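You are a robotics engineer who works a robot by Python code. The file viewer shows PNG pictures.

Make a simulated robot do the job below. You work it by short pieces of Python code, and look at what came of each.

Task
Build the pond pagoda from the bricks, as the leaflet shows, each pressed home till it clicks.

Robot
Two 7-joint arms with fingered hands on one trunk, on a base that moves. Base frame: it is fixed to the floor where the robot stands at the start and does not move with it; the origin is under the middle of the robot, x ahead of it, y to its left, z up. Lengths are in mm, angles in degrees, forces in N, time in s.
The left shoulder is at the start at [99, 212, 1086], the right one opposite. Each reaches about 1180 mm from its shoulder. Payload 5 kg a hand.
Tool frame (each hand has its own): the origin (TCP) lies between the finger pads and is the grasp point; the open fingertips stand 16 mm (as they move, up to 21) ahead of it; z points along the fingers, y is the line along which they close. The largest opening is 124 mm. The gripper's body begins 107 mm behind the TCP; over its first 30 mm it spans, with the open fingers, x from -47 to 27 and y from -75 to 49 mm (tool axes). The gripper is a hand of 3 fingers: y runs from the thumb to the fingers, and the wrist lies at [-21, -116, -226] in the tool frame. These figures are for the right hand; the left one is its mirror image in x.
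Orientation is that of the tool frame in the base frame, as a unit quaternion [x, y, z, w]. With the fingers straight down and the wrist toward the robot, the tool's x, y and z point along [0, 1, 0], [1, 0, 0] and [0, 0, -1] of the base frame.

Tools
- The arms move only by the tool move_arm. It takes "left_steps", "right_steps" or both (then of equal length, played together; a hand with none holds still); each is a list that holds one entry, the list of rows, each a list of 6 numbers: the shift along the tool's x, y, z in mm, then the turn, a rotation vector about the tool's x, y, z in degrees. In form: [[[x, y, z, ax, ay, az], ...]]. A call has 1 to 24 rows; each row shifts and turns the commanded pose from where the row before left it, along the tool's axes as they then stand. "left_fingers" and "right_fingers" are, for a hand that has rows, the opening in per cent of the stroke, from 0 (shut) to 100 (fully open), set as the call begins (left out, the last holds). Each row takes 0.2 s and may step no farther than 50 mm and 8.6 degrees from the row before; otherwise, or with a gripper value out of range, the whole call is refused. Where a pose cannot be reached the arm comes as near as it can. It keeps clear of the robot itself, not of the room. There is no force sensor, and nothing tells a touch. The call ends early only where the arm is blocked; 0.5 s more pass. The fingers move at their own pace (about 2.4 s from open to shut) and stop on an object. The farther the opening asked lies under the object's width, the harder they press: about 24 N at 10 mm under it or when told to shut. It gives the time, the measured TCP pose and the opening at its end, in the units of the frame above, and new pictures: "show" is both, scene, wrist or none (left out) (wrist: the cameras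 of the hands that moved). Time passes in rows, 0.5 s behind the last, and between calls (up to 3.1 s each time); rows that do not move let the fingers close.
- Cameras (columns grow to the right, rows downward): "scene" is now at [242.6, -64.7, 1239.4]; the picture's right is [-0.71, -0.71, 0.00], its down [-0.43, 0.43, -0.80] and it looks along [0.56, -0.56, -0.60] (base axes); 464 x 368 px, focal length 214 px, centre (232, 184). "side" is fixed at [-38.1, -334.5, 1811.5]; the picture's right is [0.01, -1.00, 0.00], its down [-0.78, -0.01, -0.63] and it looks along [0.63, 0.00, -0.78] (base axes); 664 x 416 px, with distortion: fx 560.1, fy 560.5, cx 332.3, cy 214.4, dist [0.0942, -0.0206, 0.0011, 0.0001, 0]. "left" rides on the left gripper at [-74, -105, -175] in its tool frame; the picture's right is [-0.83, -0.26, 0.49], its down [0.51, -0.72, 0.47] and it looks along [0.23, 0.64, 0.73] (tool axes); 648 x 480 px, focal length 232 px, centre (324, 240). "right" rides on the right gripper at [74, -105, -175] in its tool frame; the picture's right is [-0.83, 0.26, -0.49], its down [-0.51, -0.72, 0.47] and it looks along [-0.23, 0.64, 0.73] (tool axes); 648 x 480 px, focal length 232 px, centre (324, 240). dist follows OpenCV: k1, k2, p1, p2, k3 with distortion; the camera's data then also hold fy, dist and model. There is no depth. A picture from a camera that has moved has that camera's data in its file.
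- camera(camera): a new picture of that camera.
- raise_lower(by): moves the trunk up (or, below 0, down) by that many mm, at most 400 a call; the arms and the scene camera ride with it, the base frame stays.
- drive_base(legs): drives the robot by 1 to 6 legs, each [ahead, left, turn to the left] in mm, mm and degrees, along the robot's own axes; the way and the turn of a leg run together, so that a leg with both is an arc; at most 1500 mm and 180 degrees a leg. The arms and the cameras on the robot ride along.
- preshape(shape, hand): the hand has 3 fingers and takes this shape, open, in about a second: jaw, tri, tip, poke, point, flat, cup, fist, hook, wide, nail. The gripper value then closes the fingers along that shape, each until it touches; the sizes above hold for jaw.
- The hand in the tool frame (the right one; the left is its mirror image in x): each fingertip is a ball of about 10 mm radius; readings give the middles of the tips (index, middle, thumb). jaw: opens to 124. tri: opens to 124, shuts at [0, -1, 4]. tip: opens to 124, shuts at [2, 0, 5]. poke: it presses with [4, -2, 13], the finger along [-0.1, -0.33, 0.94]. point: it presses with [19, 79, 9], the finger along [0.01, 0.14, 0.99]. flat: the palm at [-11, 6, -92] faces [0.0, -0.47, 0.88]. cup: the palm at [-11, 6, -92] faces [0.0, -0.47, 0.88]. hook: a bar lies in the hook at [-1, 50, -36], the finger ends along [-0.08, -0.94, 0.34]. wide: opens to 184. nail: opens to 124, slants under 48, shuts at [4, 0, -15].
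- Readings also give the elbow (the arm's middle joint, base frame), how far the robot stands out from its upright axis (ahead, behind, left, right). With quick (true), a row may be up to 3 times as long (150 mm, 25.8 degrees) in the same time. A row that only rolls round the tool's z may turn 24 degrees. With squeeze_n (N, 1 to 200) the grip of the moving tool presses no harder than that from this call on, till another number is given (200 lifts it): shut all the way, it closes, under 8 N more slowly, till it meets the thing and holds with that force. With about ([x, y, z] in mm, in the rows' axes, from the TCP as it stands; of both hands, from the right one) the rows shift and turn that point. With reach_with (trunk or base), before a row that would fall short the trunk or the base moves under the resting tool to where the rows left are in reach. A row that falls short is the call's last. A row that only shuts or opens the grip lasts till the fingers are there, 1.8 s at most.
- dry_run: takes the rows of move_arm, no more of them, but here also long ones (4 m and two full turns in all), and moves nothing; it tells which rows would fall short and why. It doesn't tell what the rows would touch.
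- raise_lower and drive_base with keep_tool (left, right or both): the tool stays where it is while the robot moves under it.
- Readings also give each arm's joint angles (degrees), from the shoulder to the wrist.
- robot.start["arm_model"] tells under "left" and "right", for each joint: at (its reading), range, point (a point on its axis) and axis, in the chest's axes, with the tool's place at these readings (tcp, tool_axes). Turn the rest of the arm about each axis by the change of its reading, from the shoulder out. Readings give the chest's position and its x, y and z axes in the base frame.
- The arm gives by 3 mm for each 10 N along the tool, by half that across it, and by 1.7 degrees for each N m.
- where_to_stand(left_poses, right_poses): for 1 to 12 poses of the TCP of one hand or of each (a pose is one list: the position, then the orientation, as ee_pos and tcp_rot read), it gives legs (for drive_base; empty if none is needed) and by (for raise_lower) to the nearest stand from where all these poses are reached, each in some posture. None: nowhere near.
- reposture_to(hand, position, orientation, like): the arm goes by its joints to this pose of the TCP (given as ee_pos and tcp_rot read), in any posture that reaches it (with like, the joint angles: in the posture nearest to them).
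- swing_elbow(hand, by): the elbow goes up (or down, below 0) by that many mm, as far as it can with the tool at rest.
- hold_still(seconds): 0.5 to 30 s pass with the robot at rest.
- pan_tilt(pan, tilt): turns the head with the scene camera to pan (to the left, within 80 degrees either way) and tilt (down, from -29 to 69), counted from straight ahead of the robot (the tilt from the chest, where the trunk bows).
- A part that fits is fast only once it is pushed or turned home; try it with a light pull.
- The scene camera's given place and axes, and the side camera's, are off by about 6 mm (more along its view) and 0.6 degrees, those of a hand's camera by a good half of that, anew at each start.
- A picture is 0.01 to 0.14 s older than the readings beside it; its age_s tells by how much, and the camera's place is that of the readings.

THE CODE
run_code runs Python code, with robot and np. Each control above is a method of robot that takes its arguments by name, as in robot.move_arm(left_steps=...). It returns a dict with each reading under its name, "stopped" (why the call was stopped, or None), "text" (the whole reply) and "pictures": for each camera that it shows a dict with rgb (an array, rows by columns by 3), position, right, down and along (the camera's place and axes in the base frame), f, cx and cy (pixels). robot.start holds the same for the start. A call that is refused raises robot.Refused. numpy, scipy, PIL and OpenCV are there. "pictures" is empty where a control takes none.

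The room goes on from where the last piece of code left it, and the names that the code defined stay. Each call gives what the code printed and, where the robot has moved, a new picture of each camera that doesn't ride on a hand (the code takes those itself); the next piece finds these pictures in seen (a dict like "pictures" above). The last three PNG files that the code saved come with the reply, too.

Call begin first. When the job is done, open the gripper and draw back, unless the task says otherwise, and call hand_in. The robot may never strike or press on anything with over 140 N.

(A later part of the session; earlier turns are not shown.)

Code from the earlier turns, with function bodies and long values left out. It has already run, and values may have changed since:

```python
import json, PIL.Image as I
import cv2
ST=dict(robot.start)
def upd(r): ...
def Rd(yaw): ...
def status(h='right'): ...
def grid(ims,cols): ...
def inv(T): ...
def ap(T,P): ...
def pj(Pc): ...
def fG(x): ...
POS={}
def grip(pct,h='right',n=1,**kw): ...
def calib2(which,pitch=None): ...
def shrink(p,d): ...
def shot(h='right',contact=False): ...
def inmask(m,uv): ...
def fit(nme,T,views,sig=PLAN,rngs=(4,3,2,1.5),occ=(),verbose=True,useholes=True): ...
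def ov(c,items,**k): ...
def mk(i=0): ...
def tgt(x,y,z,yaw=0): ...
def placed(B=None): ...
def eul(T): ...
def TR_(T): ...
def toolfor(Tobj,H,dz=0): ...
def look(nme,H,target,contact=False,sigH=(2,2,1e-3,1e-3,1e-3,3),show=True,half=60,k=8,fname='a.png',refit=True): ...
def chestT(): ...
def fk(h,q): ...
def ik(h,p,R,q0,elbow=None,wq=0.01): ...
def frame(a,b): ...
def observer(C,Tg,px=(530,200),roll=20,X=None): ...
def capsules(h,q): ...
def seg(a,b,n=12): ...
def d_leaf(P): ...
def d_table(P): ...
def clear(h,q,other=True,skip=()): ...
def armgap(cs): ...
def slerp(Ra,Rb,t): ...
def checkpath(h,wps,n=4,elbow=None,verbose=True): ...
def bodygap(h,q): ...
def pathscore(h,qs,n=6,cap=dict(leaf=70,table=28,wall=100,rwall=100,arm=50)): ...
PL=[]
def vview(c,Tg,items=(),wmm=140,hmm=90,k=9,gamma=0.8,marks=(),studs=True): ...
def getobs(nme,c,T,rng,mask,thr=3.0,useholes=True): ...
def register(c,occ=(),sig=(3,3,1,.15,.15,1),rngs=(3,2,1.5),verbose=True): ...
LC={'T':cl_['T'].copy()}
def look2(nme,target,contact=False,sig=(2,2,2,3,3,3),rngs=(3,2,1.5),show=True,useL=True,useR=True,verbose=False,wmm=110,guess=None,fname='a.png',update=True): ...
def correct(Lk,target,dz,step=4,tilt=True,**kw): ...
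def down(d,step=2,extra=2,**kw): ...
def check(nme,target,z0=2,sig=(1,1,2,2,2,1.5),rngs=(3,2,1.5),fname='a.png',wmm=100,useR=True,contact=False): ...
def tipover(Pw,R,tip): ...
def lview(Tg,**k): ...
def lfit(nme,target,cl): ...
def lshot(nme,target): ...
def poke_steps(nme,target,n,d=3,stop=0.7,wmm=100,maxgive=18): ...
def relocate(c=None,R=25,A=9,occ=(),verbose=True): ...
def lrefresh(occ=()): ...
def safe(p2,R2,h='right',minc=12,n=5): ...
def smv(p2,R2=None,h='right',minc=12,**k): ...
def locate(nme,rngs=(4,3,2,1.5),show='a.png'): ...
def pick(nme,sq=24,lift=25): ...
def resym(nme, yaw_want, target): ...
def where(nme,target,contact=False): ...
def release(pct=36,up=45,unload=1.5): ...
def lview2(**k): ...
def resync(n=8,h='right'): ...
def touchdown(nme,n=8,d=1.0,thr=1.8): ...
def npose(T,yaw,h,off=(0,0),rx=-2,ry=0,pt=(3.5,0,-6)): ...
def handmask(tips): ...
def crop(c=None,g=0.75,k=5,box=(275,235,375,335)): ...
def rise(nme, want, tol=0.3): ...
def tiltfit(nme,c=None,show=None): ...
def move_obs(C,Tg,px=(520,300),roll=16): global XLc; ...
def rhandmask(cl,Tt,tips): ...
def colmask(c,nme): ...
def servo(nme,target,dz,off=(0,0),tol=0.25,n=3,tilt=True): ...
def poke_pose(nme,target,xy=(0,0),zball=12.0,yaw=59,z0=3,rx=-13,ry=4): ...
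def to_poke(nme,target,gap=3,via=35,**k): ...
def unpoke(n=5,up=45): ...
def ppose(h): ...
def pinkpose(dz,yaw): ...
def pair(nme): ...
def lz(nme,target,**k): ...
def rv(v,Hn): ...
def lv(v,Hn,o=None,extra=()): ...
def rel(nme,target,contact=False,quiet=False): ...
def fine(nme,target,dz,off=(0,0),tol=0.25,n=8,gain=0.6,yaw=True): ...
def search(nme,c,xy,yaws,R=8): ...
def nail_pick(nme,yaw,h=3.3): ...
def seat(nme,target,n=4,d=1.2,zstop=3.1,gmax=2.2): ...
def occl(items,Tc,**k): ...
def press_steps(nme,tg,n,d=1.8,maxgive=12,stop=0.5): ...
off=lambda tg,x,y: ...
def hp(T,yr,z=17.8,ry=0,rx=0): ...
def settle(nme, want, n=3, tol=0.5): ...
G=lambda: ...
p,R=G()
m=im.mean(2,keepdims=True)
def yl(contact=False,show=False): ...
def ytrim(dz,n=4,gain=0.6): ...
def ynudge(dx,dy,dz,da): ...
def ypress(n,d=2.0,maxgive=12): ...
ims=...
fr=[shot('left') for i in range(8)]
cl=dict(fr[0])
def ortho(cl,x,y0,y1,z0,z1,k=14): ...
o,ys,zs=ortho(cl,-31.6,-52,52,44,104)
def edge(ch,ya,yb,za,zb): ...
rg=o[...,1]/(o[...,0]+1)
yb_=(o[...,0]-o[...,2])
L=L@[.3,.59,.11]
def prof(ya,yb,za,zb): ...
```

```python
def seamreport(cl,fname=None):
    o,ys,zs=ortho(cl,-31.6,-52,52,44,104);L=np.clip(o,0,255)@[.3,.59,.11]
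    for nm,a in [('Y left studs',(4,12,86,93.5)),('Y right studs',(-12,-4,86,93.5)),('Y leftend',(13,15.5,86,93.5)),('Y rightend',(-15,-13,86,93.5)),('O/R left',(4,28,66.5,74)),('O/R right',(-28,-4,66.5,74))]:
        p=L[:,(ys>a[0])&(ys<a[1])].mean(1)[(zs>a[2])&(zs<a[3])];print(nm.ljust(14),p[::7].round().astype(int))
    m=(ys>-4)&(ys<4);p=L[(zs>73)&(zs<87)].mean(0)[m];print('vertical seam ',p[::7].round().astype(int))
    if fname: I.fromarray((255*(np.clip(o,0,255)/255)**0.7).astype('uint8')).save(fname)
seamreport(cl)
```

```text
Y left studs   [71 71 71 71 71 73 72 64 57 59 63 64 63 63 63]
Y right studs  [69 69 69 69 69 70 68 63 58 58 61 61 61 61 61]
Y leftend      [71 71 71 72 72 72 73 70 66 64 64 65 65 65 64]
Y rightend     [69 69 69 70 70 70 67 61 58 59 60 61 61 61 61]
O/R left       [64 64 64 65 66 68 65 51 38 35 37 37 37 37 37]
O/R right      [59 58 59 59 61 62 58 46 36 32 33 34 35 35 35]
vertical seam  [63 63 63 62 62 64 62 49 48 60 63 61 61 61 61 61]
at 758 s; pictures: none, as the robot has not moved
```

```python
smv((640,-520,1010),Rd(25),step=25,astep=5)
upd(robot.preshape(shape='jaw',hand='right'));grip(100,n=2)
for i in (10,9,8,7,6,5,4,3): smv(*PL[i],h='left',step=20,astep=4)
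checkpath('left',[(PL[3][0]+[0,60,90],PL[3][1])],n=3)
smv(PL[3][0]+[0,60,90],PL[3][1],h='left',step=20)
grip(100,h='left',n=3)
upd(robot.hold_still(seconds=2));status();status('left');print(clear('right',ST['right_joint angles']),clear('left',ST['left_joint angles']))
B1=POS['base'].copy();c=shot();B=register(c);print('base shift',(inv(B1)@B)[:3,3])
I.fromarray(np.hstack([ov(c,placed(B1),gamma=0.8,half=60,k=7),vview(c,ap(B1,[0,0,40]),wmm=200,hmm=200,k=4.2)])).save('a.png')
```

```text
right [ 641.4 -519.3 1011. ] elbow [114.0, -687.3, 1214.4] err [1.4 0.7 1. ] {}
left [ 466.8 -416.5  867.5] elbow [495.6, 214.9, 977.9] err [-1.23  0.88  2.5 ] {'table': (59, 'fing')}
left [ 454.8 -383.2  866. ] elbow [493.5, 243.2, 975.9] err [-1.03  1.13  1.  ] {'table': (66, 'fing')}
left [ 436.8 -348.5  864.7] elbow [490.1, 267.1, 974.3] err [-0.37  1.76 -0.3 ] {'table': (70, 'fing')}
left [ 411.6 -314.   866.9] elbow [489.9, 296.5, 973.2] err [-1.3   1.27  1.9 ] {'table': (76, 'fing')}
left [ 460.1 -271.9  866.3] elbow [466.2, 351.9, 963.4] err [0.59 1.7  1.3 ] {'leaf': (81, 'thumb'), 'table': (80, 'fing')}
left [ 497.6 -227.2  891.3] elbow [445.6, 398.7, 964.5] err [-0.24 -0.44  0.03] {'leaf': (69, 'thumb')}
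left [ 527.8 -176.   935. ] elbow [431.7, 447.0, 985.1] err [0.98 0.24 1.08] {'leaf': (76, 'fing')}
left [ 546.8 -123.1  979.3] elbow [405.2, 496.0, 1000.4] err [1.25 0.65 0.24] {}
[ 545.55  -63.75 1069.06] [ 94.  48. -61. 138.  63. -45.   1.] [ 396.  546. 1072.] {'leaf': (193, 'fing'), 'table': (274, 'thumb'), 'wall': (516, 'fing'), 'rwall': (870, 'fing'), 'arm': (283, 'upper')}
worst {'leaf': (140, 'fing'), 'table': (214, 'thumb'), 'wall': (503, 'fing'), 'rwall': (832, 'fing'), 'arm': (283, 'upper')}
left [ 545.8  -62.6 1069.9] elbow [392.2, 547.3, 1074.3] err [0.25 1.15 0.84] {}
t781 right [ 641.4 -519.5 1010.8] err [1.4 0.5 0.8] [0.06 0.1  0.07] w 120.6 q [111.3, 89.8, -78.1, 107.9, 96.2, -56.8, -8.4] elbow [ 115.7 -688.5 1208.2] wall 197
t781 left [ 545.9  -62.4 1069.9] err [0.35 1.35 0.84] [-0.05 -0.23 -0.23] w 117.5 q [93.6, 48.0, -60.5, 137.8, 63.4, -45.1, 0.8] elbow [ 393.7  544.2 1072.3] wall 1453
{'leaf': (174, 'fing'), 'table': (298, 'palm'), 'wall': (258, 'fing'), 'rwall': (125, 'upper'), 'arm': (283, 'upper')} {'leaf': (194, 'fing'), 'table': (274, 'thumb'), 'wall': (517, 'fing'), 'rwall': (870, 'fing'), 'arm': (283, 'upper')}
  fit base edges 64 holes 8 med 0.10 dx [-0.35 -0.76 -0.73  0.01  0.01  0.04] -> [ 645.65 -417.44  760.07] [  0.01   0.01 -32.01]
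base shift [-0.35 -0.76 -0.73]
at 781 s; pictures: scene, side, a.png
```

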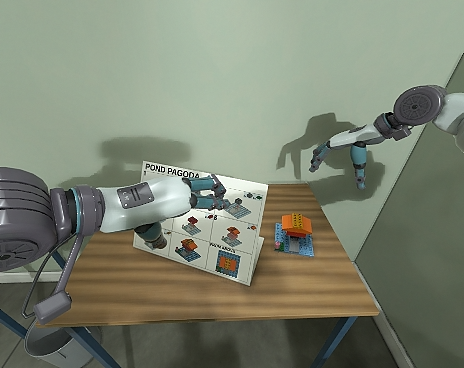

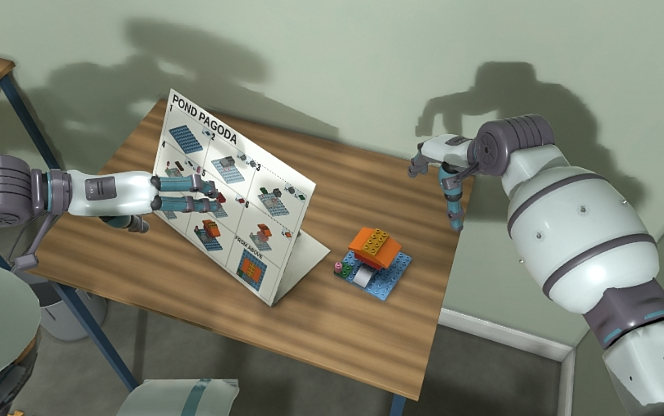

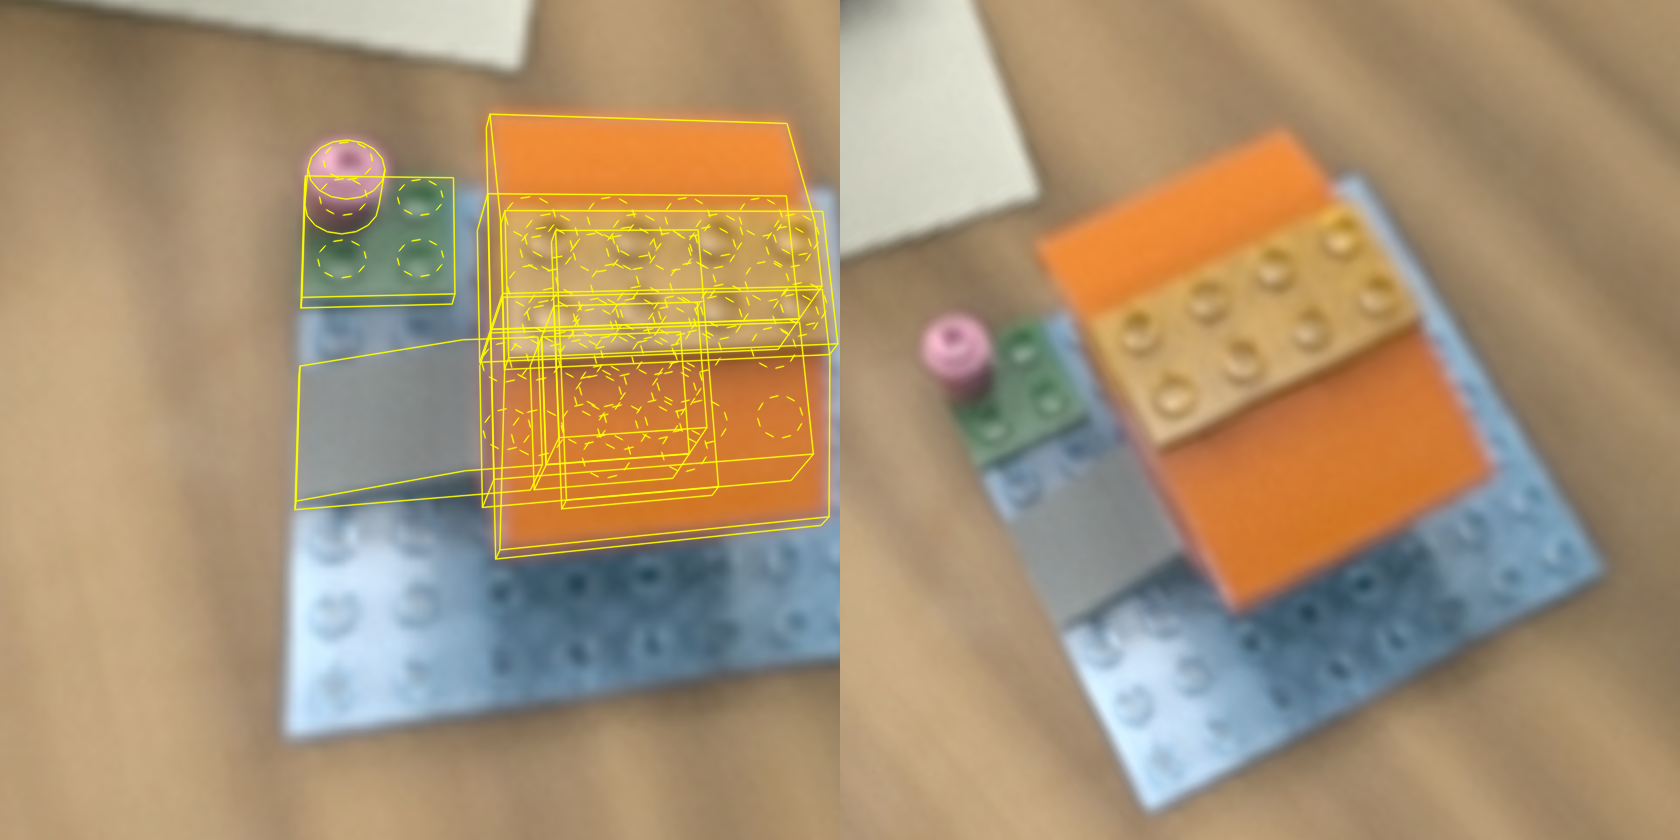

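Request:
hand_in()

```text
Handed in.
```

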